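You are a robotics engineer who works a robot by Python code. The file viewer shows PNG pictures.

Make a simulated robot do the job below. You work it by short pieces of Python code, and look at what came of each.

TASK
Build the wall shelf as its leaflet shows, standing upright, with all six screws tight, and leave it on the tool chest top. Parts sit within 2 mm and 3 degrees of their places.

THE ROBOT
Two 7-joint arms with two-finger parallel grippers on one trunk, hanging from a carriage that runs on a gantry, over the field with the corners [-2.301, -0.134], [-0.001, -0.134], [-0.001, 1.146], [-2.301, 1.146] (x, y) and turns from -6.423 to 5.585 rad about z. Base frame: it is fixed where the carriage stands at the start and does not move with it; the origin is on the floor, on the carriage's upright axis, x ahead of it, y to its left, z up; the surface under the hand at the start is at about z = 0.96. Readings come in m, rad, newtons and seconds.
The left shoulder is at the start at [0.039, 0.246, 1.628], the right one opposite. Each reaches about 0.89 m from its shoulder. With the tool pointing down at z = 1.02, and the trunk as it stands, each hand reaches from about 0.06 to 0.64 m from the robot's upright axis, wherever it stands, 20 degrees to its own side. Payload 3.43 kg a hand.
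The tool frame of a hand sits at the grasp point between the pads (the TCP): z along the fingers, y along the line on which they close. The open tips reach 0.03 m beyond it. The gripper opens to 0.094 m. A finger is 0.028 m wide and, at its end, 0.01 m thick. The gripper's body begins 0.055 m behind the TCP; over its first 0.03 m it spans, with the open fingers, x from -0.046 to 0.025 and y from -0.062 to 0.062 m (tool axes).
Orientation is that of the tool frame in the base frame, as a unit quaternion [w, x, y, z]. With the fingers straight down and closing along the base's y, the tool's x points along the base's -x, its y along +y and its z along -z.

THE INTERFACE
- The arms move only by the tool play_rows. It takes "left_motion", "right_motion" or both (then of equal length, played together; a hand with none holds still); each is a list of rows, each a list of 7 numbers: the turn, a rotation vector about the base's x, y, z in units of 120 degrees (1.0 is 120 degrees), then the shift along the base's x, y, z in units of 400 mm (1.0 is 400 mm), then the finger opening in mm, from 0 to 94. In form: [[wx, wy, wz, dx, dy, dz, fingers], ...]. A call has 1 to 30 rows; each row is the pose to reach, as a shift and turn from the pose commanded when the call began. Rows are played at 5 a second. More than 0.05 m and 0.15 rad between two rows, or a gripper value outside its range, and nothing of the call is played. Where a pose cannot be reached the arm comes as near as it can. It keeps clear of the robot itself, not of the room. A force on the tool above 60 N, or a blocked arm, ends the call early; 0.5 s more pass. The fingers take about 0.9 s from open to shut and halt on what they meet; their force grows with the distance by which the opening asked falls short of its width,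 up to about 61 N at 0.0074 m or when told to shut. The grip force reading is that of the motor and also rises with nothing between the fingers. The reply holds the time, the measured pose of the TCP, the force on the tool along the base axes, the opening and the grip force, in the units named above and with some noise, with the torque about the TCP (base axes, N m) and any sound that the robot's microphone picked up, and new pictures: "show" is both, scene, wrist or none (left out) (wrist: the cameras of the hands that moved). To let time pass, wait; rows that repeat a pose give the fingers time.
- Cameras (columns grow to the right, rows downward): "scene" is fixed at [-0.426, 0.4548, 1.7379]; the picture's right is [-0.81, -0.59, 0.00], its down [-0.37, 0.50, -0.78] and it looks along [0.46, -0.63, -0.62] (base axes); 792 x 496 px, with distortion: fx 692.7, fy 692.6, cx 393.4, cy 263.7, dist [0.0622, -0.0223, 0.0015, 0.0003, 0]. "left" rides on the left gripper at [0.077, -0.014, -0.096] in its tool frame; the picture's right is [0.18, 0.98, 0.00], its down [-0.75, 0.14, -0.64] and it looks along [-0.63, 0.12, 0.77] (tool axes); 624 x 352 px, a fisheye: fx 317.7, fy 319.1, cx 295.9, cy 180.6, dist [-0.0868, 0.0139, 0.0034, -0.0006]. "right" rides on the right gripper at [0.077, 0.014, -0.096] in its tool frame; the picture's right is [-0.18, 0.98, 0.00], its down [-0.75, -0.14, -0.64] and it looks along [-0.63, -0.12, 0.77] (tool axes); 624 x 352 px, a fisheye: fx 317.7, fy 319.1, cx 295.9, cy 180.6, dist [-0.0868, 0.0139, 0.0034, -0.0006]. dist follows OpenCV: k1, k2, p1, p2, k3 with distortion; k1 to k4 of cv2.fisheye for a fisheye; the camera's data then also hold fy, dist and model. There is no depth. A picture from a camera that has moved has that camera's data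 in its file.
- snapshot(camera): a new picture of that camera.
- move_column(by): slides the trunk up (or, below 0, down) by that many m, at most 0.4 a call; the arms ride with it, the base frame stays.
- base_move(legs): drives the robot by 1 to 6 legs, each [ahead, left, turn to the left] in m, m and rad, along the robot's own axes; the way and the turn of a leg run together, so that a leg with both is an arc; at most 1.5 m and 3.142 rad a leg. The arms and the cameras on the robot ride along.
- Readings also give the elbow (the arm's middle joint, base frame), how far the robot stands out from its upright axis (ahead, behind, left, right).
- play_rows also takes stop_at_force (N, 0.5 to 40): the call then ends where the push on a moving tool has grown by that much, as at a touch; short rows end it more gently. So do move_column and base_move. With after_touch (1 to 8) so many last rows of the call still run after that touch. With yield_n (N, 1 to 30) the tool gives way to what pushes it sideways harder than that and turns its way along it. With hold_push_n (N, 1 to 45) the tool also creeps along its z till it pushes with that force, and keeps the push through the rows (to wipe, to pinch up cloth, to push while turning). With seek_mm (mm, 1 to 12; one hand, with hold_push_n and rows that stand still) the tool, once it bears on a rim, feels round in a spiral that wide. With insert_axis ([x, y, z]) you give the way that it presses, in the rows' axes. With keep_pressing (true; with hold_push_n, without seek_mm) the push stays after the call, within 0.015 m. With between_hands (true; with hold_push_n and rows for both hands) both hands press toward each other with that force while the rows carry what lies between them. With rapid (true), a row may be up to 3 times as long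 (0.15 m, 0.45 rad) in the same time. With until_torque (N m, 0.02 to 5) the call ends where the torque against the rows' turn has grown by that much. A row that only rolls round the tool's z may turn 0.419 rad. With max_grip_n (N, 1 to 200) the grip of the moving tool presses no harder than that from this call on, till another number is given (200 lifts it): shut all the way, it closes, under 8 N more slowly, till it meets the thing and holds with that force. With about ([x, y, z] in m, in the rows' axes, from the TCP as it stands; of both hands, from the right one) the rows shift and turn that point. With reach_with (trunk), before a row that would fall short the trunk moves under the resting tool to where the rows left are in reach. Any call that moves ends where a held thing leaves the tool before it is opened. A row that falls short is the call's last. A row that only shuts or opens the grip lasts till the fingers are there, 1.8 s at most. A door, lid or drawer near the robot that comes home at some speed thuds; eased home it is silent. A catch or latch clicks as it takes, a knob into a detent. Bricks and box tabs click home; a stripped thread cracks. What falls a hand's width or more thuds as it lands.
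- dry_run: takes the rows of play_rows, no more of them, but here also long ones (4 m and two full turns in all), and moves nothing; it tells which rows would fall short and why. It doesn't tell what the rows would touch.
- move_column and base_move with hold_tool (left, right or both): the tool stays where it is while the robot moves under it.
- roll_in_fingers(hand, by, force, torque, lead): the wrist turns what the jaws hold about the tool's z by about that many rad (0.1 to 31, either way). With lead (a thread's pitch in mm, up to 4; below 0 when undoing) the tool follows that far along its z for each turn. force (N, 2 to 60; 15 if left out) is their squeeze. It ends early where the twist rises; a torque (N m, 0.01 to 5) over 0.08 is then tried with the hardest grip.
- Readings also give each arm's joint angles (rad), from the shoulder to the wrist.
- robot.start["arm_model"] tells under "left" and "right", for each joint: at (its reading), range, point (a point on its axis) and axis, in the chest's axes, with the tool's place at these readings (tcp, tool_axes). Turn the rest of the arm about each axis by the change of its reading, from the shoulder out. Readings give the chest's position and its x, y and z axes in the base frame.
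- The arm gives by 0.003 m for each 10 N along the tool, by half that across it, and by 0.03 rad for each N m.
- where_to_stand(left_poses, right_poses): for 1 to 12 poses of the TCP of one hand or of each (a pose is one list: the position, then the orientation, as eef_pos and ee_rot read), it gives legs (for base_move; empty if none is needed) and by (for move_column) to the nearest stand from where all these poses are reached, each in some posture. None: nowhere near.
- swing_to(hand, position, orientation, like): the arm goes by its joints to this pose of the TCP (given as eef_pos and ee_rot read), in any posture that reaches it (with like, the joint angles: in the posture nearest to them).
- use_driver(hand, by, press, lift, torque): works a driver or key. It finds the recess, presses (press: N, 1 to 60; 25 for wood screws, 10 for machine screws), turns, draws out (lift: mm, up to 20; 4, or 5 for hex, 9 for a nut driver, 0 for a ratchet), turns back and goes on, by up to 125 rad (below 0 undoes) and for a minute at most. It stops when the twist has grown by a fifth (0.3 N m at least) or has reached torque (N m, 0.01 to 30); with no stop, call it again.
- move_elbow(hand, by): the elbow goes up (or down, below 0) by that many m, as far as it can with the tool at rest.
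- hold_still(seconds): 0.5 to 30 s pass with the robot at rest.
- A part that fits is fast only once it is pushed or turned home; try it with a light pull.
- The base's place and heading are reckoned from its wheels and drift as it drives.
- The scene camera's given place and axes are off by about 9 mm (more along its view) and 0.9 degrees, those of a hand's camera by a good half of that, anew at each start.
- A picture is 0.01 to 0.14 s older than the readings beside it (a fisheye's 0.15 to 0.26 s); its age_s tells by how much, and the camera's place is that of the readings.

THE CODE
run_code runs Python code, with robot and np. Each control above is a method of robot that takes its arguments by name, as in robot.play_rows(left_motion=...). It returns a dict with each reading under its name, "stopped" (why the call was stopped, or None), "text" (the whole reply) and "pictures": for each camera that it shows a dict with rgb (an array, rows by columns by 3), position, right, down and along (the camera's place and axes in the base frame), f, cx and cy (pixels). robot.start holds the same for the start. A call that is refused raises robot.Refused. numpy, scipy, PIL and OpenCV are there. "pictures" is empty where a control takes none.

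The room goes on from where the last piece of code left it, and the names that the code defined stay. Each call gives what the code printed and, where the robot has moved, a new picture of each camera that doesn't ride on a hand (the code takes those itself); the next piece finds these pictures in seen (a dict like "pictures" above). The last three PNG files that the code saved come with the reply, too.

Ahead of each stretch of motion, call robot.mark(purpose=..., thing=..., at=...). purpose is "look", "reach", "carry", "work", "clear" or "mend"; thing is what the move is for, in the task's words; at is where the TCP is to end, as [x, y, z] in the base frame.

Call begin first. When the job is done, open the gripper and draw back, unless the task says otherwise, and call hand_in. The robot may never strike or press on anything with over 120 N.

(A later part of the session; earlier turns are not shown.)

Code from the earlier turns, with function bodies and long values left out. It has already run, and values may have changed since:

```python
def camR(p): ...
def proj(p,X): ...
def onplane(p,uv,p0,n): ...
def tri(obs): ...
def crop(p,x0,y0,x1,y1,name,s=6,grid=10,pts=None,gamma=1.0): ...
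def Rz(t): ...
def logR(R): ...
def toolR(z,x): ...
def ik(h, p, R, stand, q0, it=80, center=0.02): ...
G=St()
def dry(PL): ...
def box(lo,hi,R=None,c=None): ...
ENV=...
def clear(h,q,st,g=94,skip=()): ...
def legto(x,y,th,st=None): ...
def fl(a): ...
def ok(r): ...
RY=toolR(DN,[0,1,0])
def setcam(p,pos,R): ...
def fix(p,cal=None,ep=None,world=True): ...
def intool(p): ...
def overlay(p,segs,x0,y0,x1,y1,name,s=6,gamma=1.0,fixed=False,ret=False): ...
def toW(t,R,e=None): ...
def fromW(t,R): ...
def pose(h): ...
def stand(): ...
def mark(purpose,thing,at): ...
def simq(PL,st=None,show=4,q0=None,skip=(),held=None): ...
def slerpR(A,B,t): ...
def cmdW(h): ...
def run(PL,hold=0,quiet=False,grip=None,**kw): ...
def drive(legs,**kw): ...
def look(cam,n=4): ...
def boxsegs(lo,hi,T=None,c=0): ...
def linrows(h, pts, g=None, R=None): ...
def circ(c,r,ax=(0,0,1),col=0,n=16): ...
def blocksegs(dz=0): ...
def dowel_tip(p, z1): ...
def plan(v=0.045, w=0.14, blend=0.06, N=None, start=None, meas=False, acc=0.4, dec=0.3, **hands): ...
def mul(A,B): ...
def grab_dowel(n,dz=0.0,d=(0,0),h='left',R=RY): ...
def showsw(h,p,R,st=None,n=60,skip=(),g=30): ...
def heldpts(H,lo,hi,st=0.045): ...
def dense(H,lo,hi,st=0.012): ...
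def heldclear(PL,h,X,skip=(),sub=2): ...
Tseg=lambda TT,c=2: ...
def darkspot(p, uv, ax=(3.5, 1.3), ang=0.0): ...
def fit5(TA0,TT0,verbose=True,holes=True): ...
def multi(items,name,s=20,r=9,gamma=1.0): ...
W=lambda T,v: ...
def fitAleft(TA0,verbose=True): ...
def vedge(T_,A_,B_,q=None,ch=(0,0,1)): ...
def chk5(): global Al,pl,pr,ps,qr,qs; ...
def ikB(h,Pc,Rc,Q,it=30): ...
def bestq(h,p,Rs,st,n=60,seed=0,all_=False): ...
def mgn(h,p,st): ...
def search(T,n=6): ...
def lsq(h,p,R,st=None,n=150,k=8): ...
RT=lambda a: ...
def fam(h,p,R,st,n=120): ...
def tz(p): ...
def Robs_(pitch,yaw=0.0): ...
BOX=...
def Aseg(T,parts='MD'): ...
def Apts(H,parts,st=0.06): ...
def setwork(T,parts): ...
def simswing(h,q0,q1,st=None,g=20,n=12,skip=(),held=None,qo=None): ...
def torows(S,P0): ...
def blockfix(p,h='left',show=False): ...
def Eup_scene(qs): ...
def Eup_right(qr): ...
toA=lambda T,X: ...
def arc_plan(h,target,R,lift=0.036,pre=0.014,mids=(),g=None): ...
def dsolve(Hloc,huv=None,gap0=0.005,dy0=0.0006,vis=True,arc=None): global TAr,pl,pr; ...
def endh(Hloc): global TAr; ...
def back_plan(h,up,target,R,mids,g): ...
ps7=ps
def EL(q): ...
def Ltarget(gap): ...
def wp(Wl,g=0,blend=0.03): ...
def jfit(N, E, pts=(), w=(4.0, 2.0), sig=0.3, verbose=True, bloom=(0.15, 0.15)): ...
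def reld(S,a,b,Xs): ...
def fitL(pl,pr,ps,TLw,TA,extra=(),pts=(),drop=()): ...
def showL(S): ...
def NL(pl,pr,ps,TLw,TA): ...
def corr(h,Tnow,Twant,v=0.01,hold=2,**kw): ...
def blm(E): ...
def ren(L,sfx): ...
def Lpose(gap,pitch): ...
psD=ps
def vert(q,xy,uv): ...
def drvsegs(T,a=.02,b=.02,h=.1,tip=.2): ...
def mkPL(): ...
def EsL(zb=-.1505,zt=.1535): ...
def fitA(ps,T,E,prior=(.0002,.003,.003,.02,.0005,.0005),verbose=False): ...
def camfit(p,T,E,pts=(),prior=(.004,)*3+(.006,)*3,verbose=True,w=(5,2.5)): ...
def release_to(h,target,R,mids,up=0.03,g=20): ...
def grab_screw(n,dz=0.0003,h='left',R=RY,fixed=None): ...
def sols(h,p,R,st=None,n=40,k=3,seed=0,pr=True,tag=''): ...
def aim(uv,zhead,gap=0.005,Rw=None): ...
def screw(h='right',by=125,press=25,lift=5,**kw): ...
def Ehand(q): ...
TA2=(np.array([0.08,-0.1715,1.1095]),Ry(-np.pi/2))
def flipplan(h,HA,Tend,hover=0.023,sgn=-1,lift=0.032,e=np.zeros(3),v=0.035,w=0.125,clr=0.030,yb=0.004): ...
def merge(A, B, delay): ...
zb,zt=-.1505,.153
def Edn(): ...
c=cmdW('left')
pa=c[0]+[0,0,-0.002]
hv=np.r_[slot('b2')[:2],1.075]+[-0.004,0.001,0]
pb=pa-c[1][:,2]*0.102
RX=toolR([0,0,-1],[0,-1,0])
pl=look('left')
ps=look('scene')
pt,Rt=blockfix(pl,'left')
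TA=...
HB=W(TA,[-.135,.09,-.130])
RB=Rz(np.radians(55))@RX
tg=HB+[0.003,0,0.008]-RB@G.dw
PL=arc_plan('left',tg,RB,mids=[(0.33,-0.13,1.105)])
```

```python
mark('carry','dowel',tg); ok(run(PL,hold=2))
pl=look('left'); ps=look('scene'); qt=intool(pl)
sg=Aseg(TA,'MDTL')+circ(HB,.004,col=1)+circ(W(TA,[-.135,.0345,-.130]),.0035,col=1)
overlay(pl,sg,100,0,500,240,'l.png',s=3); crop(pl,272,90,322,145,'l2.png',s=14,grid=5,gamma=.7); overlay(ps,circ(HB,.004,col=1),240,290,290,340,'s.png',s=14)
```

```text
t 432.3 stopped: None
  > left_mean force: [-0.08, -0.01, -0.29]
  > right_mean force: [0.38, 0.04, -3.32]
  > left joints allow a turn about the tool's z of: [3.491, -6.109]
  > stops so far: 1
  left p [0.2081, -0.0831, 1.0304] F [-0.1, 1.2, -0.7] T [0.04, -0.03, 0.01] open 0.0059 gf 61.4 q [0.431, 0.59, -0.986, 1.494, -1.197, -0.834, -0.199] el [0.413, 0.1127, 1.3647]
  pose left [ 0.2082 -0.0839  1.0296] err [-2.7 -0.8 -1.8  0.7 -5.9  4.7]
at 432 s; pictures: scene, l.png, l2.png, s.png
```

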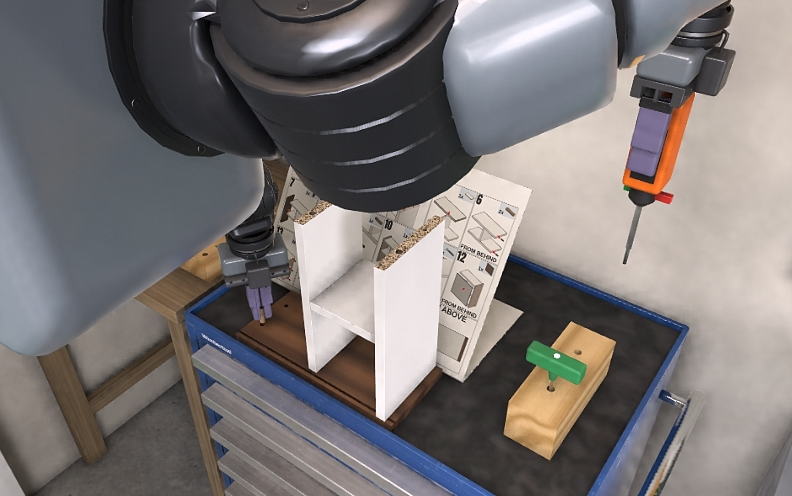

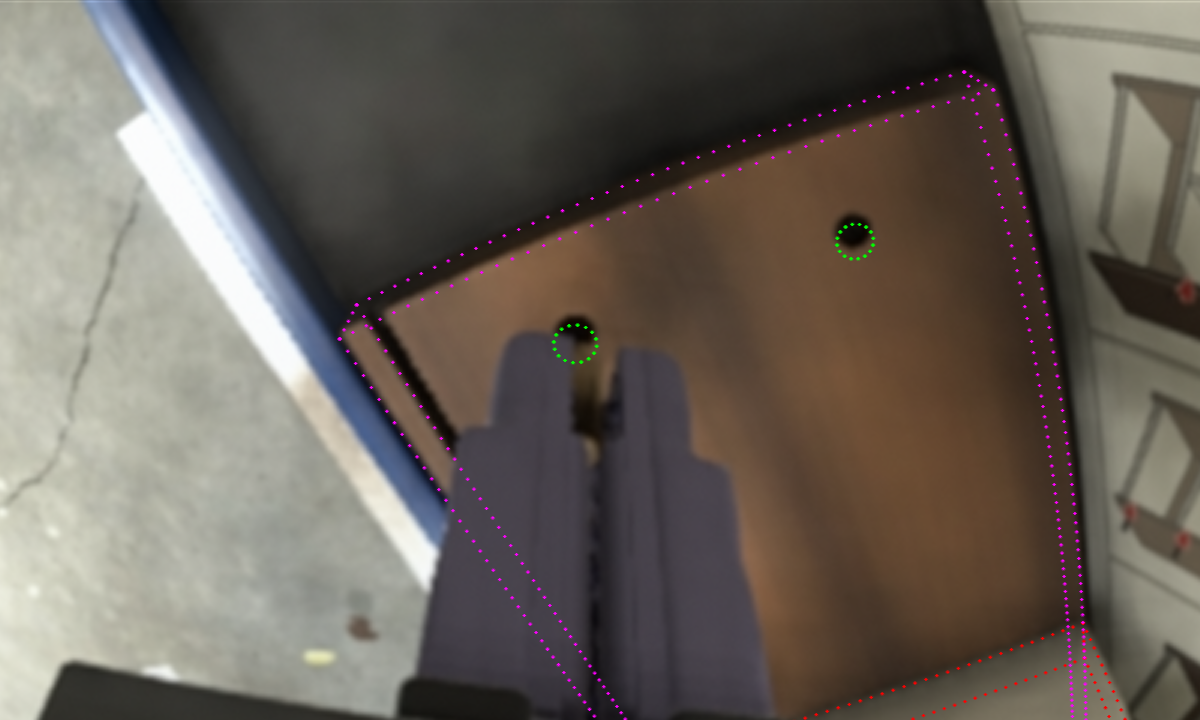

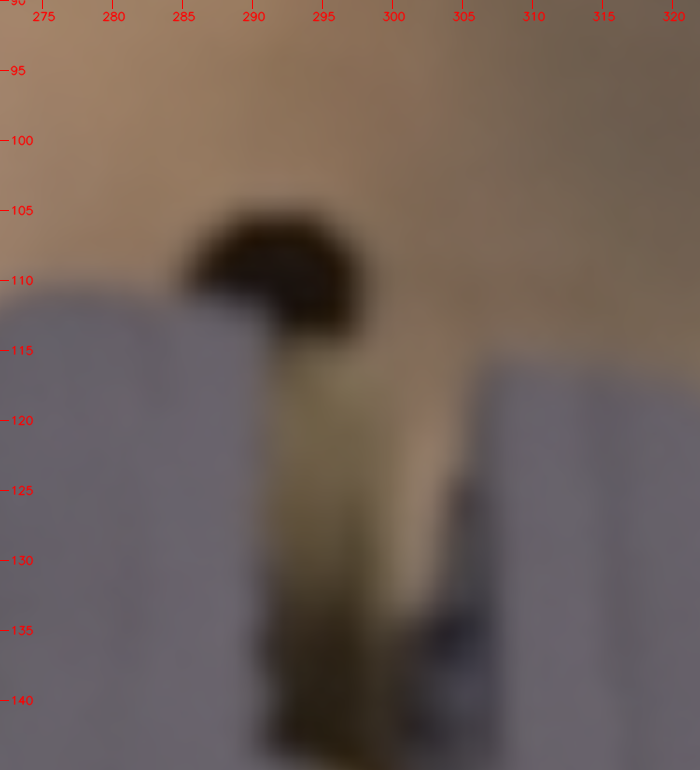

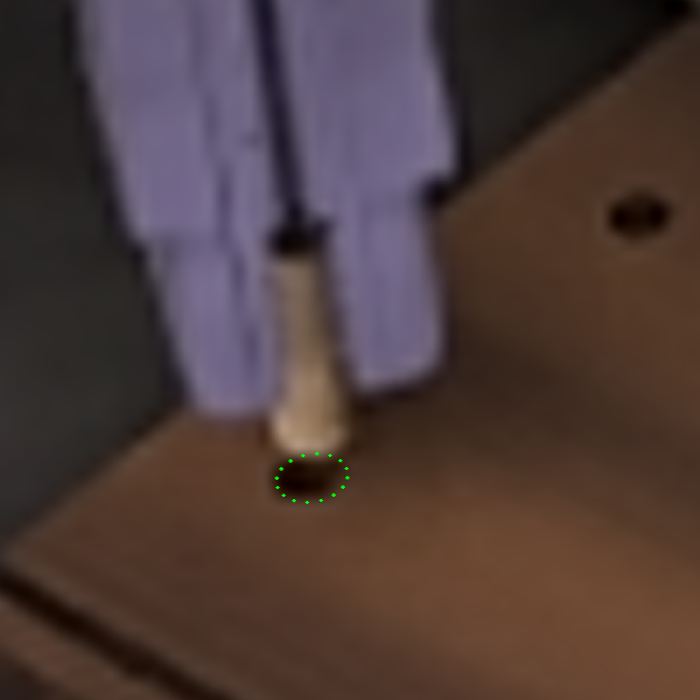

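```python
zb=-.1498
Tt,qc=camfit(pl,TA,[([-.135,0.005,-.0075],[-.135,.04,-.0075],{'n':8}),([-.135,0,-.14],[-.135,0,-.02]),([-.135,.01,zb],[-.135,.11,zb],{'sig':1.0})],[([-.135,.09,-.13],(291.3,111.8),.5),([-.135,.0345,-.13],(384.6,77.2),.5)],w=(0,3,2))
Hh=toA(Tt,HB).ravel(); print(Tt[0],Hh,onplane(qt,[(291.3,111.8)],[0,0,Hh[2]],[0,0,1]),G.dw,dowel_tip(pl,G.dw[2]))
```

```text
c [-2.33  0.54 -1.02  2.92 -5.61 -9.47]
A [ 0. -0. -0.  0.  0.  0.]
bloom -0.42 [(8, -0.09, 0.25), (13, -0.02, 0.51), (14, 0.3, 0.53), [0.19, -0.19], [-0.61, 0.45]]
[ 0.2059 -0.0833  1.0286] [ 0.0022 -0.0019  0.0541] [[ 0.0024 -0.0019  0.0541]] [ 0.0011 -0.0011  0.0489] (np.float64(0.0005440729530473815), np.float32(114.26317))
at 432 s; pictures: none, as the robot has not moved
```

```python
p0,R0=cmdW('left'); d=R0@np.array([0.0015,-0.0014,0]); z0=pose('left')[0][2]
mark('work','dowel',p0+d-[0,0,0.015])
r=run(linrows('left',[(p0+d+[0,0,-0.001],0.003),(p0+d+[0,0,-0.003],0.002),(p0+d+[0,0,-0.021],0.003)]),stop_at_force=14)
print('went down',z0-pose('left')[0][2])
pl=look('left'); ps=look('scene')
crop(pl,272,90,322,145,'l2.png',s=10,grid=5,gamma=.7); overlay(ps,circ(HB,.004,col=1),240,290,290,340,'s.png',s=12)
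```

```text
t 434.6 stopped: stopped in row 8 (left hand): the force on the tool changed by as much as was asked; the commanded pose now lies on the row's line, as far along as the tool got
  > left joints allow a turn about the tool's z of: [3.491, -5.934]
  > stops so far: 1
  > stopped in row 8 (left hand): the force on the tool changed by as much as was asked; the commanded pose now lies on the row's line, as far along as the tool got
  left p [0.2099, -0.0817, 1.0142] F [-1.1, 0.2, -0.9] T [-0.01, 0.06, -0.03] open 0.0059 gf 61.1 q [0.422, 0.585, -1.005, 1.454, -1.133, -0.82, -0.258] el [0.4111, 0.1182, 1.3641]
  pose left [ 0.2093 -0.0821  1.0139] err [0. 0. 0. 0. 0. 0.]
went down 0.01570440221292002
at 435 s; pictures: scene, l2.png, s.png
```

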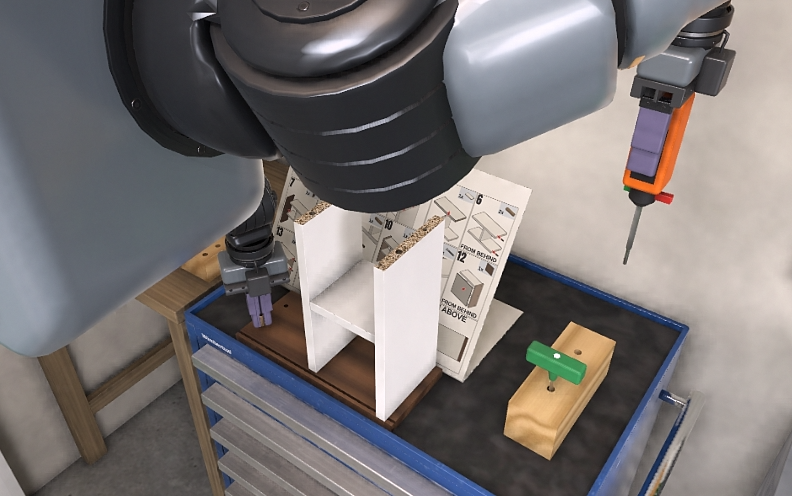

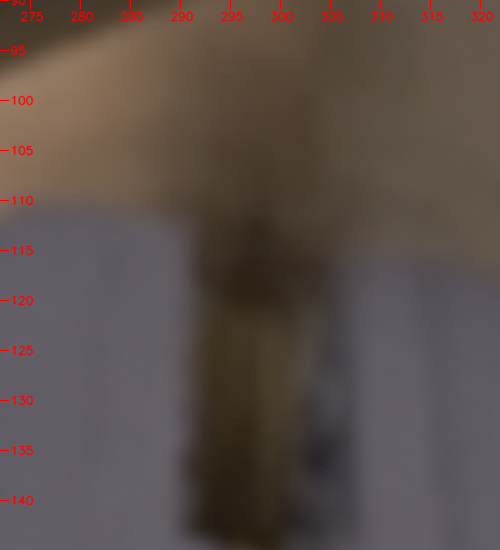

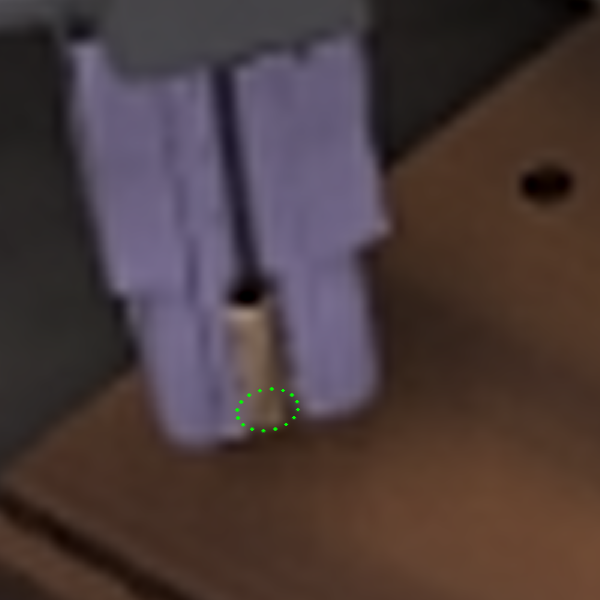

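```python
p0,R0=cmdW('left'); z1=pose('left')[0][2]
r=run(linrows('left',[(p0+[0,0.001,-0.012],0.004)]),hold=2)
print('sank',z1-pose('left')[0][2])
pl=look('left'); ps=look('scene')
crop(pl,272,90,322,145,'l2.png',s=10,grid=5,gamma=.7); overlay(ps,circ(HB,.004,col=1),240,290,290,340,'s.png',s=12)
```

```text
t 436.0 stopped: None
  > left_mean force: [0.62, 4.17, 19.21]
  > right_mean force: [-0.23, 0.11, -3.26]
  > left joints allow a turn about the tool's z of: [3.491, -5.934]
  > stops so far: 1
  left p [0.209, -0.0822, 1.0101] F [0.2, 3.6, 16.4] T [0.03, -0.02, 0.0] open 0.0059 gf 61.4 q [0.422, 0.579, -1.012, 1.436, -1.108, -0.817, -0.279] el [0.4087, 0.1152, 1.3617]
  pose left [ 0.209  -0.0829  1.009 ] err [-0.3 -1.8  7.1 -2.2 -0.1  0.8]
sank 0.004862560482138845
at 436 s; pictures: scene, l2.png, s.png
```

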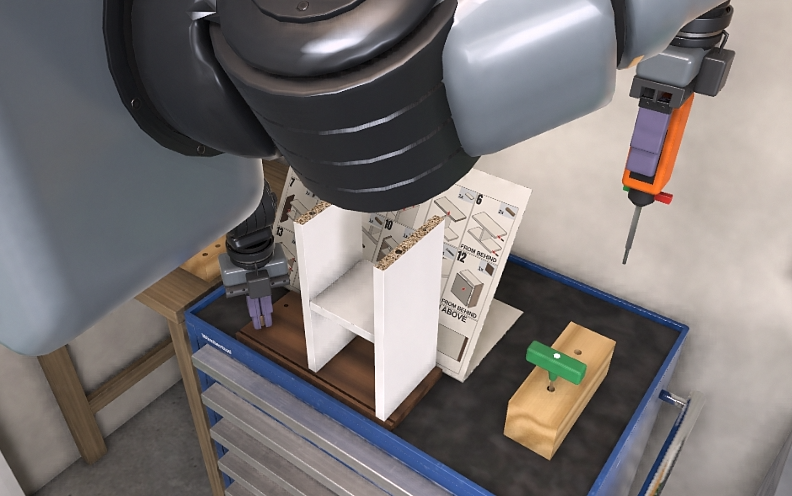

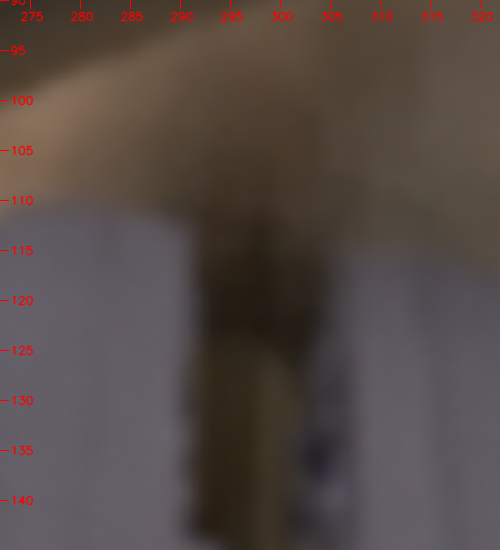

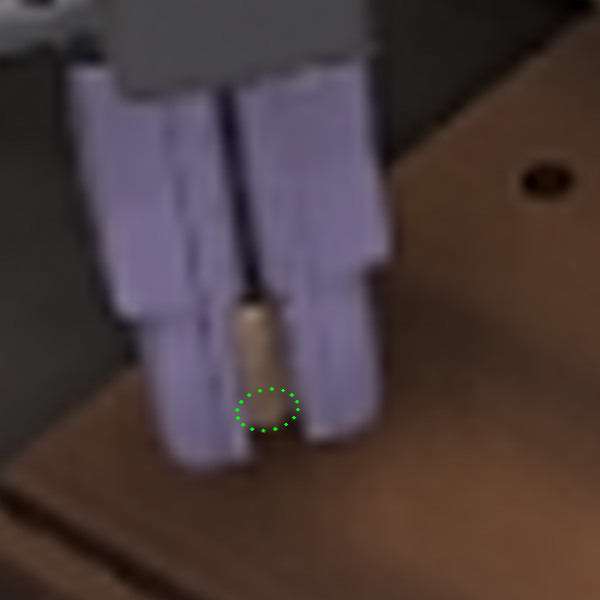

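```python
qs_=fix(ps)
sg=sum([circ(HB+[0,0,hh],.003,col=c_) for hh,c_ in((.018,0),(.021,1),(.024,2))],[])
overlay(ps,sg,252,305,272,330,'s.png',s=30); crop(ps,252,305,272,330,'s2.png',s=30,grid=5)
for hh in(.018,.021,.024): print(hh,proj(qs_,HB+[0,0,hh]))
for i,r_ in enumerate(G.log[:34]):
    if 'left_eef_pos' in r_: print(i,r_.get('time_s'),r_['left_eef_pos'],r_['left_force'],r_['left_opening'],(r_['stopped'] or '')[:40])
```

```text
0.018 [[261.0037 315.8201]]
0.021 [[260.792 314.423]]
0.024 [[260.5794 313.0213]]
0 1.9 [0.5348, -0.0064, 1.2832] [-0.1, -0.5, 0.7] 0.0939 
1 4.6 [0.5348, -0.0067, 1.2834] [-0.7, -0.7, 0.2] 0.0939 
2 5.6 [0.5394, 0.0003, 1.2799] [-0.8, 0.9, 0.0] 0.0939 stopped (left hand): the arm was blocked
3 9.8 [0.0163, -0.3719, 1.2808] [-0.1, -0.7, 0.5] 0.0939 
4 13.9 [0.5258, -0.1513, 1.1672] [0.3, -0.1, 0.3] 0.0397 
5 15.4 [0.5194, -0.2206, 1.0926] [-1.1, 0.8, -1.2] 0.0366 
6 16.3 [0.5187, -0.2219, 1.0944] [0.4, 1.1, 0.3] 0.0142 
7 21.0 [0.1699, -0.0557, 1.0608] [-0.2, 0.1, -2.6] 0.0141 
8 24.4 [0.169, -0.0628, 1.0296] [-0.1, 0.3, -2.7] 0.0141 stopped in row 14 (left hand): the force
9 29.1 [0.1693, -0.0217, 1.0577] [0.2, -0.2, 0.2] 0.0939 
10 32.5 [0.4221, -0.1299, 1.0694] [-0.1, -0.5, -0.2] 0.0218 
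11 34.1 [0.4239, -0.1298, 1.0399] [-0.7, -0.1, 0.1] 0.0061 
12 35.3 [0.423, -0.1304, 1.0733] [-0.2, 0.0, -0.7] 0.0061 
13 37.3 [0.1683, -0.1474, 1.036] [-0.7, 0.5, 0.1] 0.0061 
14 38.1 [0.1651, -0.1422, 1.0279] [-0.3, 0.3, -0.3] 0.0061 
15 40.6 [0.165, -0.1414, 1.0236] [0.2, 0.0, 1.2] 0.0061 stopped in row 10 (left hand): the force
16 41.5 [0.1672, -0.1392, 1.0258] [-0.7, -0.4, -0.3] 0.0061 
17 42.2 [0.1663, -0.1411, 1.0239] [0.7, -0.1, -0.6] 0.0061 
18 45.7 [0.1674, -0.1406, 1.0134] [-0.6, 0.3, -0.4] 0.0061 stopped in row 2 (left hand): it sank an
19 47.2 [0.1658, -0.1445, 1.0089] [1.3, 6.2, 27.9] 0.0062 
20 48.3 [0.1674, -0.1415, 1.0072] [-0.5, -0.4, 1.8] 0.0061 
21 49.4 [0.1665, -0.1401, 1.0098] [0.1, -0.3, -2.9] 0.0061 
22 50.5 [0.1677, -0.1394, 1.0075] [0.4, 0.0, 0.1] 0.0218 
23 52.5 [0.395, -0.1261, 1.0624] [0.1, -1.3, 0.1] 0.0218 
24 53.0 [0.3946, -0.1262, 1.0624] [-0.5, 0.6, -0.2] 0.0218 
25 54.9 [0.3915, -0.1305, 1.0384] [0.4, -0.1, 0.4] 0.0059 
26 57.2 [0.1652, -0.0871, 1.0333] [0.5, -0.1, -0.9] 0.0059 
27 57.9 [0.1684, -0.0825, 1.0257] [0.4, -0.1, 0.3] 0.0059 
28 75.0 [0.165, -0.0824, 1.0236] [1.1, -1.0, 6.6] 0.0059 
29 75.7 [0.1658, -0.0797, 1.0271] [0.1, -0.7, -0.1] 0.0059 
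30 76.6 [0.1641, -0.0857, 1.0252] [-0.2, 0.2, -1.3] 0.0059 
31 82.9 [0.166, -0.0849, 1.0056] [-0.4, 0.1, -0.4] 0.0059 stopped in row 2 (left hand): it sank an
32 83.7 [0.1639, -0.0854, 1.0089] [0.1, 0.5, -3.5] 0.0059 
33 85.1 [0.1659, -0.0833, 1.0057] [-0.3, 0.0, -0.4] 0.0262
at 436 s; pictures: s.png, s2.png
```

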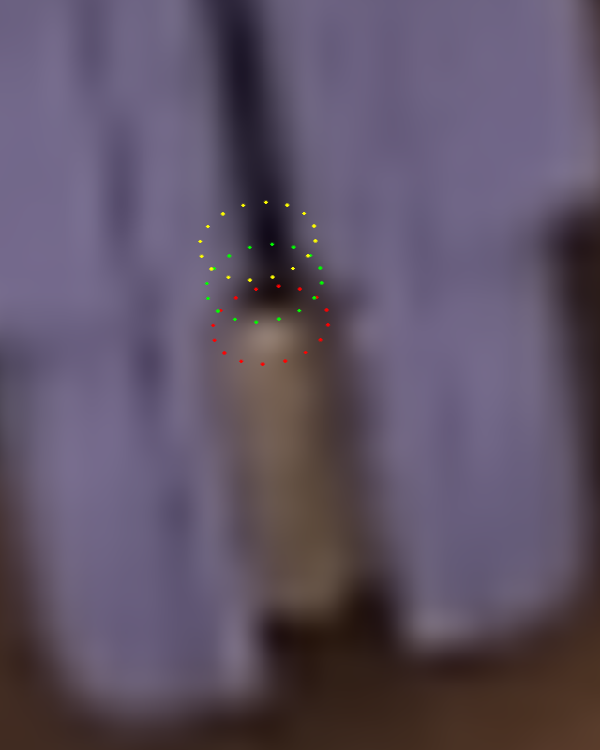

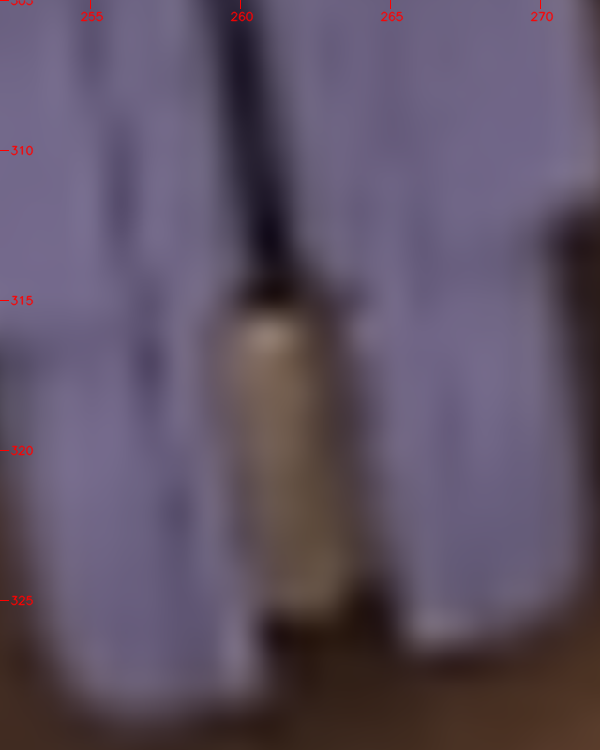

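```python
p0,R0=cmdW('left'); G.held['left']=None; pm=pose('left')[0]
p1=pm+[0,0,0.0225]
ok(run({'left':((p0,R0,0.0),[(pm+[0,0,-0.002],R0,16.0),(pm+[0,0,0.011],R0,16.0),(p1,R0,16.0),(p1,R0,0.0)])},quiet=True))
ps0=look('scene'); pl0=look('left'); z1=pose('left')[0][2]
r=run(linrows('left',[(p1+[0,0,-0.005],0.005),(p1+[0,0.003,-0.020],0.005)]),hold=2)
print('down',z1-pose('left')[0][2])
ps=look('scene'); pl=look('left')
crop(ps0,245,295,280,335,'s0.png',s=16,grid=5); crop(ps,245,295,280,335,'s.png',s=16,grid=5)
```

```text
t 438.9 stopped: None
  > left_mean force: [2.32, 4.56, 33.58]
  > right_mean force: [-0.25, -0.01, -3.5]
  > left joints allow a turn about the tool's z of: [3.491, -5.934]
  > stops so far: 1
  left p [0.211, -0.0838, 1.0244] F [-2.8, -0.1, 31.5] T [-0.36, 0.87, 0.01] open 0.0 gf 46.8 q [0.426, 0.593, -0.993, 1.482, -1.164, -0.826, -0.23] el [0.4115, 0.1149, 1.365]
  pose left [ 0.2106 -0.0841  1.024 ] err [ 1.5 -4.2 12.4 -4.8 -0.1 -0.2]
down 0.009336793273860167
at 439 s; pictures: scene, s0.png, s.png
```

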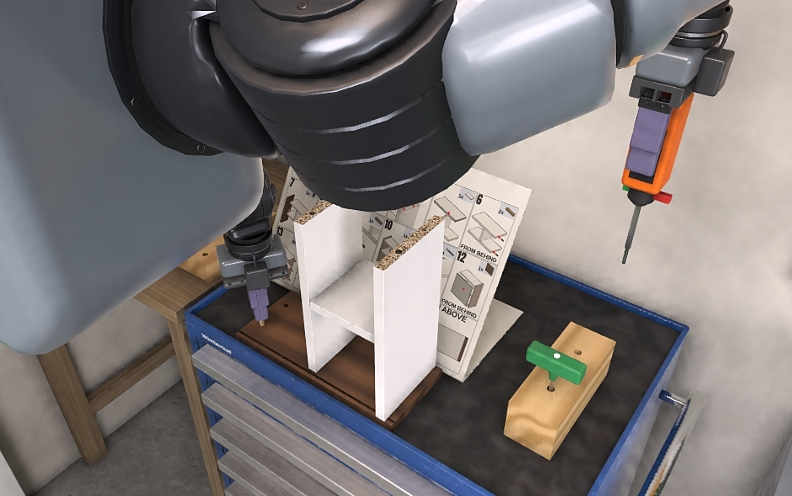

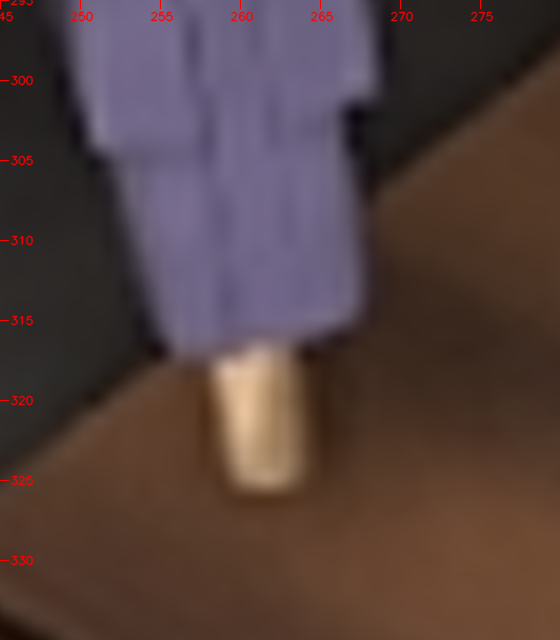

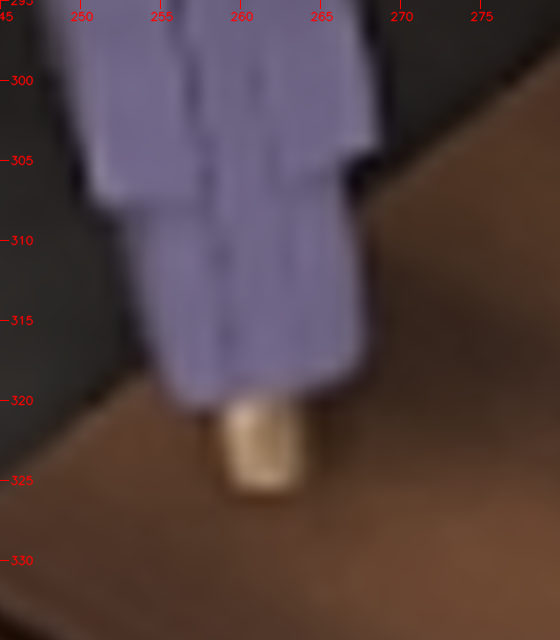

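```python
st=stand(); print(st)
ENV['rack']=box([0.784,-0.373,0.9],[0.803,-0.07,1.096])
for y,th,zt_ in((0.16,st[2],st[3]),(0.10,st[2],st[3]),(0.05,st[2],st[3]),(0.0,st[2],st[3]),(0.16,st[2],1.55),(0.12,st[2],1.57),(0.2,-1.9,st[3]),(0.14,-1.8,st[3])):
    s2=(-0.005,y,th,zt_); o=sols('left',[0.7385,-0.222,1.046],RY,s2,k=1,n=16,tag='y%.2f th%.2f z%.2f'%(y,th,zt_))
    if o: print('    ',clear('left',o[0][1],s2,34,('comb',))[:2],clear('left',o[0][1],s2,34,('comb','rack'))[:2])
def wts(hp): 
    return robot.where_to_stand(**{h+'_poses':[fl(fromW(np.array(p),R)[0])+fl(quat(fromW(np.array(p),R)[1])) for p,R in v] for h,v in hp.items()})
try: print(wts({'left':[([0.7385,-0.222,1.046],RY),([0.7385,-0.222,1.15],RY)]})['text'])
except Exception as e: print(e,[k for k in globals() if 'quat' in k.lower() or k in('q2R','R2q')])
a=fix(psD); b=fix(ps7); b2=setcam(b,b['position']+[0,0.2743-0.158,0],camR(b))
print(tri([(a,(33,352)),(b2,(205,247))]), tri([(a,(263,190)),(b2,(376,112))]))
```

```text
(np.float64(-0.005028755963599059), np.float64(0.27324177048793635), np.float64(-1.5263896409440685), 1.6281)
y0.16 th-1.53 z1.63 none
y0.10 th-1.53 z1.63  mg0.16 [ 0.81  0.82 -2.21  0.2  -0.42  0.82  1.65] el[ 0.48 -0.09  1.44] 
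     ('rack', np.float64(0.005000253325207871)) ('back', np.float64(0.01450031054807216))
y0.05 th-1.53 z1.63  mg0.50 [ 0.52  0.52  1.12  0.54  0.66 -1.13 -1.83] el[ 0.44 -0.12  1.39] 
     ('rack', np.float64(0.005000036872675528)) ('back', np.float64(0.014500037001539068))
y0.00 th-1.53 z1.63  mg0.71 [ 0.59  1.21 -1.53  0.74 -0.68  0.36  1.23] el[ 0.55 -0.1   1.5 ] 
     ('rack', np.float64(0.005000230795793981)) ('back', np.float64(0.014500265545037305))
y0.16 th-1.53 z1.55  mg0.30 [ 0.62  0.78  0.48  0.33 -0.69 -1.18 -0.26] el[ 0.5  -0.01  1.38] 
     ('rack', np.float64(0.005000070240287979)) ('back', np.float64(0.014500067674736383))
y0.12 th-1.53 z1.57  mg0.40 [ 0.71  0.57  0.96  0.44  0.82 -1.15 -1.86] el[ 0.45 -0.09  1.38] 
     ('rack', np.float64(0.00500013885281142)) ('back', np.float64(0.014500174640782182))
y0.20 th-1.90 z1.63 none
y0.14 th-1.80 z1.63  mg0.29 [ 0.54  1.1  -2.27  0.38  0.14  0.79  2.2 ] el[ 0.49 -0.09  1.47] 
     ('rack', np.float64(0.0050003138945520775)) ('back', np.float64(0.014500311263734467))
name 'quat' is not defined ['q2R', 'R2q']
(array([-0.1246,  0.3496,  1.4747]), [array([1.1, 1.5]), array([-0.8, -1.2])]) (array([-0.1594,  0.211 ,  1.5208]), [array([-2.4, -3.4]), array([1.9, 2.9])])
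at 439 s; pictures: none, as the robot has not moved
```

```python
ENV['w_d3']=box(HB-[.005,.005,0],HB+[.005,.005,.022])
for k in('w_d1','w_d2'): ENV.pop(k,None)
st=stand(); DY=0.220
c=cmdW('left'); pm=pose('left')[0]; cr=cmdW('right')
hv=np.array([0.727,-0.222+DY,1.145])
PL=plan(left=[(np.r_[pm[:2],1.05],c[1],0,0.012,0.03),(np.array([0.30,-0.06,1.13]),slerpR(c[1],RY,.3),15,0.08),(np.array([0.55,-0.02,1.17]),slerpR(c[1],RY,.75),34,0.1),(hv,RY,34)],right=[(cr[0]+[0,0.125,0],cr[1],0)])
qs=simq(PL,show=3); r=dry(PL)
s2=(st[0],st[1]-DY,st[2],st[3]); q_,e_,mg,pts=ik('left',np.array([0.7385,-0.222,1.046]),RY,s2,qs['left'],60,0.0); print(q_,e_,mg,pts[3])
print(clear('right',qs['right'],s2,46)[:2],clear('left',qs['left'],s2,34)[:2])
```

```text
left
  2 [ 0.228 -0.079  1.066] e0.000 mg0.12 [ 0.41  0.65 -0.9   1.62 -1.34 -0.83  0.03] el[0.43 0.12 1.38] w_d3 0.039 oth0.38 cg0.141 
  5 [ 0.286 -0.064  1.113] e0.001 mg0.00 [ 0.36  0.81 -0.78  1.79 -1.47 -0.74  0.49] el[0.48 0.15 1.4 ] w_d3 0.103 oth0.38 cg0.149 
  8 [ 0.371 -0.049  1.141] e0.000 mg0.06 [ 0.25  1.04 -0.63  1.87 -1.41 -0.59  0.76] el[0.53 0.19 1.45] block 0.101 oth0.38 cg0.160 
  11 [ 0.474 -0.032  1.158] e0.000 mg0.22 [ 0.07  1.27 -0.48  1.8  -1.24 -0.38  0.94] el[0.56 0.22 1.52] block 0.121 oth0.38 cg0.173 
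  14 [ 0.585 -0.017  1.163] e0.000 mg0.37 [-0.07  1.42 -0.41  1.58 -1.1  -0.16  1.09] el[0.58 0.23 1.56] table 0.171 oth0.38 cg0.181 
  17 [ 0.7   -0.005  1.149] e0.000 mg0.30 [ 0.1   1.3  -0.42  1.08 -1.17 -0.09  1.01] el[0.57 0.22 1.53] back 0.060 oth0.38 cg0.182 
  19 [ 0.727 -0.002  1.145] e0.000 mg0.26 [ 0.22  1.25 -0.46  0.9  -1.2  -0.11  0.94] el[0.56 0.2  1.52] back 0.037 oth0.38 cg0.181 
right
  2 [-0.27 -0.23  1.4 ] e0.000 mg0.21 [ 2.08  0.78 -2.18  1.81 -1.25  0.29 -2.13] el[-0.46 -0.02  1.74] wall 0.208 oth0.38 cg0.178 | held key 0.136
  5 [-0.27  -0.209  1.4  ] e0.000 mg0.20 [ 2.1   0.82 -2.18  1.9  -1.26  0.27 -2.08] el[-0.47 -0.01  1.74] wall 0.229 oth0.38 cg0.179 | held key 0.133
  8 [-0.27  -0.178  1.4  ] e0.000 mg0.19 [ 2.13  0.88 -2.18  2.03 -1.28  0.24 -2.02] el[-0.48  0.    1.74] w_T 0.228 oth0.38 cg0.180 | held key 0.132
  11 [-0.27  -0.149  1.4  ] e0.000 mg0.17 [ 2.15  0.93 -2.17  2.14 -1.29  0.22 -1.96] el[-0.5   0.01  1.74] w_T 0.228 oth0.38 cg0.181 | held key 0.134
  14 [-0.27  -0.129  1.4  ] e0.000 mg0.16 [ 2.17  0.97 -2.17  2.21 -1.3   0.21 -1.92] el[-0.5   0.02  1.73] w_T 0.228 oth0.38 cg0.181 | held key 0.139
  17 [-0.27  -0.118  1.4  ] e0.000 mg0.16 [ 2.18  0.98 -2.17  2.25 -1.31  0.2  -1.9 ] el[-0.51  0.03  1.73] w_T 0.228 oth0.38 cg0.182 | held key 0.143
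  19 [-0.27  -0.115  1.4  ] e0.000 mg0.16 [ 2.18  0.99 -2.17  2.26 -1.31  0.2  -1.9 ] el[-0.51  0.03  1.73] w_T 0.228 oth0.38 cg0.182 | held key 0.144
20 rows; dry: every row is in reach
[ 0.7212  0.9224 -1.5562  0.2462 -0.8534  0.479   1.0286] 1.5700924586837752e-16 0.21130041907346558 [ 0.5003 -0.1164  1.456 ]
('wall', np.float64(0.10299999593943365)) ('back', np.float64(0.026000040955515613))
at 439 s; pictures: scene
```

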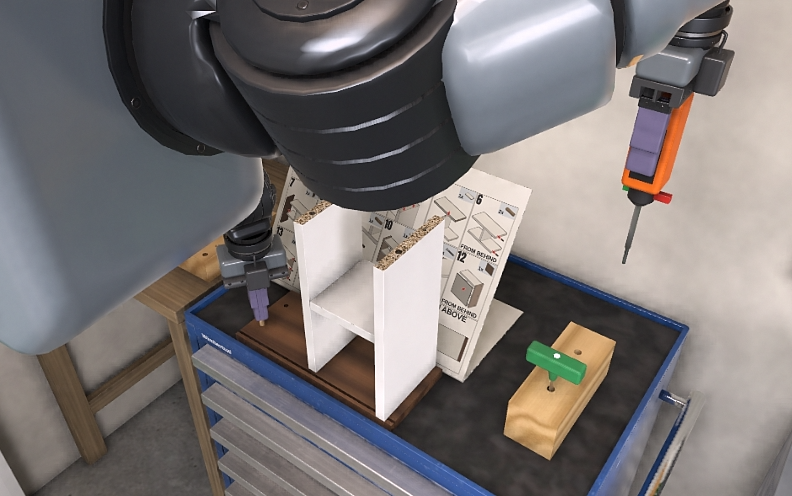

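```python
DY=0.250; hv=np.array([0.727,-0.222+DY,1.145])
PL=plan(left=[(np.r_[pm[:2],1.045],c[1],0,0.012,0.03),(np.array([0.32,-0.05,1.095]),slerpR(c[1],RY,.3),15,0.08),(np.array([0.56,0.0,1.14]),slerpR(c[1],RY,.75),34,0.1),(hv,RY,34)],right=[(cr[0]+[0,0.135,0],cr[1],0)])
qs=simq({'left':PL['left']},show=4); r=dry(PL)
mark('reach','bottom board',[0.7385,-0.222,1.046]); ok(run(PL))
s=stand(); drive([legto(s[0],s[1]-DY,s[2])])
pl=look('left'); ps=look('scene')
sg=boxsegs([0.731,-0.357,0.9655],[0.746,-0.087,1.0955],c=1)+boxsegs([0.786,-0.373,0.9655],[0.801,-0.072,1.0955],c=2)+boxsegs([0.814,-0.345,0.9655],[0.830,-0.075,1.24],c=3)
overlay(pl,sg,100,0,600,300,'l.png',s=2.5); print(pose('left')[0])
```

```text
left
  3 [ 0.262 -0.068  1.069] e0.000 mg0.14 [ 0.35  0.73 -0.84  1.67 -1.32 -0.8   0.15] el[0.46 0.14 1.38] w_d3 0.052 oth0.38 cg0.144 
  7 [ 0.373 -0.039  1.105] e0.000 mg0.17 [ 0.17  1.01 -0.62  1.8  -1.3  -0.63  0.58] el[0.52 0.2  1.44] block 0.077 oth0.38 cg0.158 
  11 [ 0.509 -0.011  1.13 ] e0.000 mg0.36 [-0.08  1.3  -0.42  1.72 -1.11 -0.34  0.89] el[0.57 0.24 1.52] block 0.120 oth0.38 cg0.175 
  15 [0.666 0.018 1.143] e0.000 mg0.45 [-0.2   1.42 -0.33  1.34 -1.02 -0.03  1.09] el[0.58 0.24 1.56] back 0.104 oth0.38 cg0.183 
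  18 [0.727 0.028 1.145] e0.000 mg0.34 [-0.02  1.33 -0.36  1.03 -1.12 -0.02  1.02] el[0.57 0.23 1.54] back 0.063 oth0.38 cg0.183 
19 rows; dry: every row is in reach
t 443.4 stopped: None
  > left joints allow a turn about the tool's z of: [4.189, -2.443]
  > right joints allow a turn about the tool's z of: [4.887, -1.047]
  > stops so far: 1
  left p [0.7281, 0.0304, 1.1469] F [0.5, 0.2, -0.6] T [0.01, 0.0, -0.02] open 0.0343 gf 0.1 q [0.087, 1.374, -0.552, 1.044, -1.075, 0.047, 1.077] el [0.5709, 0.2272, 1.5484]
  right p [-0.2701, -0.1086, 1.3952] F [0.3, 0.0, -3.0] T [-0.04, 0.02, 0.02] open 0.0458 gf 59.9 q [2.168, 1.002, -2.164, 2.292, -1.312, 0.182, -1.878] el [-0.5136, 0.0264, 1.7303]
  pose left [0.728  0.0279 1.1461] err [ 1.  -0.1  1.1  5.  -2.2  1.9]
  pose right [-0.2704 -0.1059  1.396 ] err [-0.4 -0.9 -4.  -1.3  1.2  1.7]
t 445.5 stopped: None
  > stops so far: 1
  left p [0.7282, -0.2236, 1.1467] F [-0.3, -1.0, 0.1] T [-0.01, 0.0, 0.02] open 0.0343 gf 0.0 q [0.087, 1.374, -0.552, 1.045, -1.075, 0.045, 1.077] el [0.5732, -0.0248, 1.5499]
  right p [-0.2676, -0.3629, 1.3961] F [0.7, 0.3, -2.9] T [0.01, 0.0, 0.0] open 0.0458 gf 60.8 q [2.168, 1.002, -2.164, 2.292, -1.312, 0.182, -1.878] el [-0.5135, -0.2245, 1.7318]
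stand [-0.0046  0.0191 -1.525   1.6287]
[ 0.7285 -0.2255  1.1468]
at 445 s; pictures: scene, l.png
```

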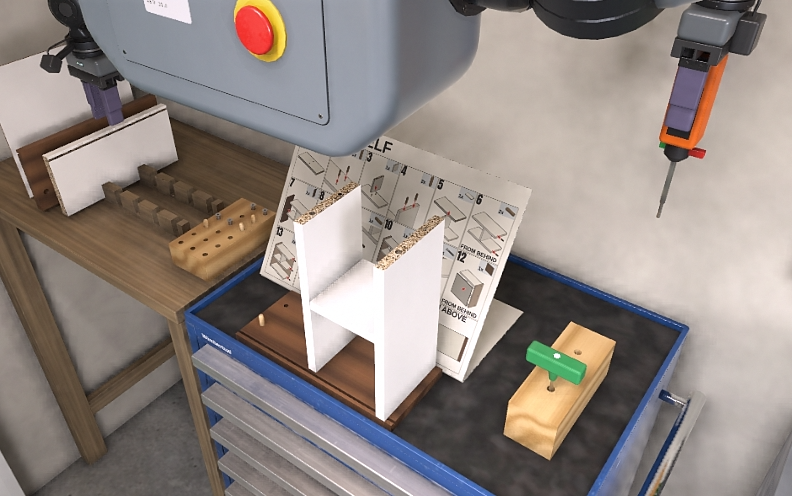

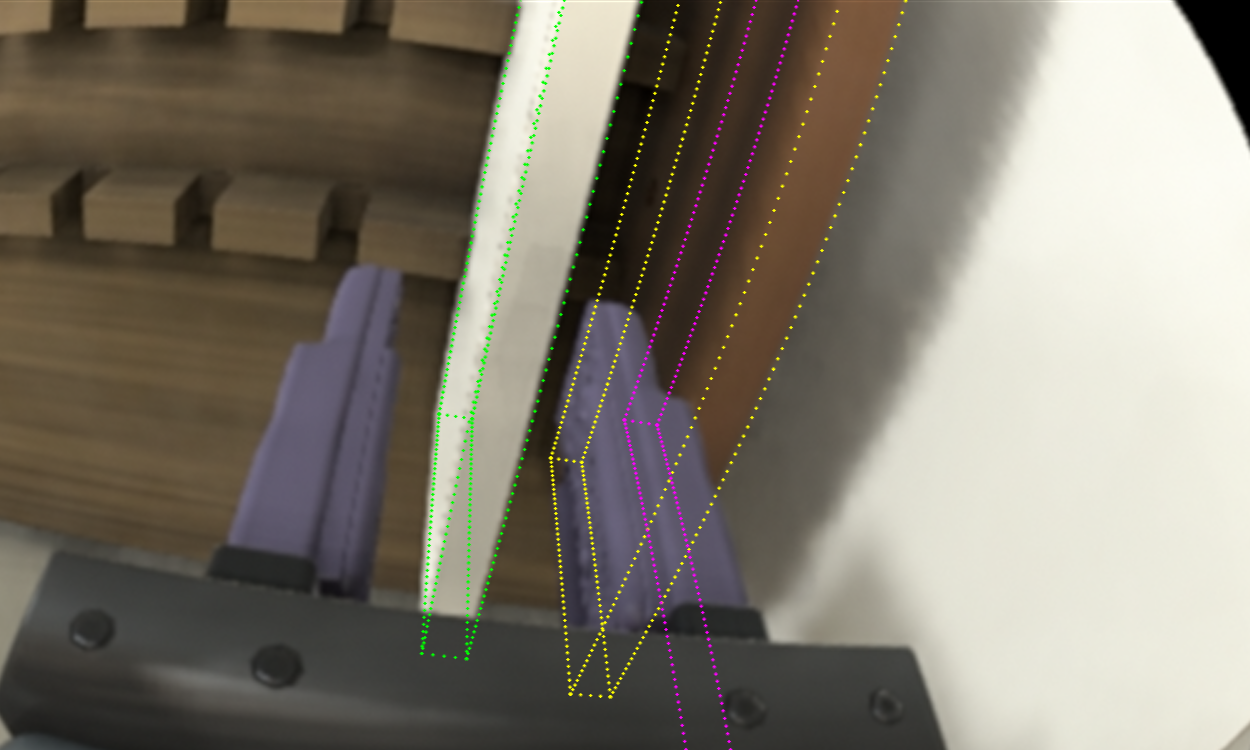

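```python
psR=ps; plR=pl
BOX['B']=([-.135,0,-.1375],[.135,.130,-.1225])
RBr=np.array([[0,0,-1],[-1,0,0],[0,1,0]],float)   # X_A=-y, Y_A=+z, Z_A=-x
print(np.linalg.det(RBr))
TBr=(np.array([0.7385,-0.222,1.0955])-RBr@[0,.13,-.13],RBr)
N={'l':dict(q=fix(pl),prior=(.004,.003,.002,.004,.004,.006),about=toW(*pl['tool'])[0]),'s':dict(q=fix(ps),prior=(1e-5,)*6),'B':dict(T=TBr,prior=(.003,.0007,.002,.01,.008,.002),about=(0,.13,-.13))}
E=[('l','B',[-.04,.13,-.1375],[.06,.13,-.1375]),('l','B',[-.06,0,-.1225],[.04,0,-.1225]),('s','B',[-.135,.02,-.1225],[-.135,.11,-.1225],{'sig':.6}),('s','B',[.135,.01,-.1225],[.135,.12,-.1225]),('s','B',[-.13,0,-.1225],[-.06,0,-.1225]),('s','B',[.06,0,-.1225],[.13,0,-.1225]),('s','B',[-.13,.13,-.1375],[-.03,.13,-.1375]),('s','B',[-.135,.02,-.1375],[-.135,.12,-.1375])]
S=jfit(N,E,w=(3,2)); TBr=S['B']; Tt=mul(S['_D']['l'],toW(*pl['tool'])); print(W(TBr,[0,.13,-.13]),Tt[0],toA(TBr,Tt[0]),logR(Tt[1]@RY.T),logR(TBr[1]@RBr.T))
overlay(ps,boxsegs(*BOX['B'],TBr,1)+boxsegs([0.786,-0.373,0.9655],[0.801,-0.072,1.0955],c=2),0,30,200,230,'s.png',s=5); crop(ps,0,30,200,230,'s2.png',s=5)
```

```text
1.0
l [ 1.27  0.   -0.37  0.1  -1.67  4.58]
s [-0.  0. -0.  0.  0. -0.]
B [ 0.26  0.08 -0.65  0.47  1.48  0.95]
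bloom -0.11 [(14, 0.03, 0.11), (12, 0.24, 0.63), (14, 0.05, 0.13), (14, 0.0, 0.05), (14, -0.03, 0.04), (14, -0.02, 0.37), (14, 0.09, 0.06), (14, -0.03, 0.1)]
[ 0.7391 -0.2223  1.0956] [ 0.7297 -0.2255  1.1464] [ 0.0033  0.1808 -0.1206] [ 0.0052 -0.005   0.0067] [-0.0009 -0.0005  0.0015]
at 445 s; pictures: s.png, s2.png
```

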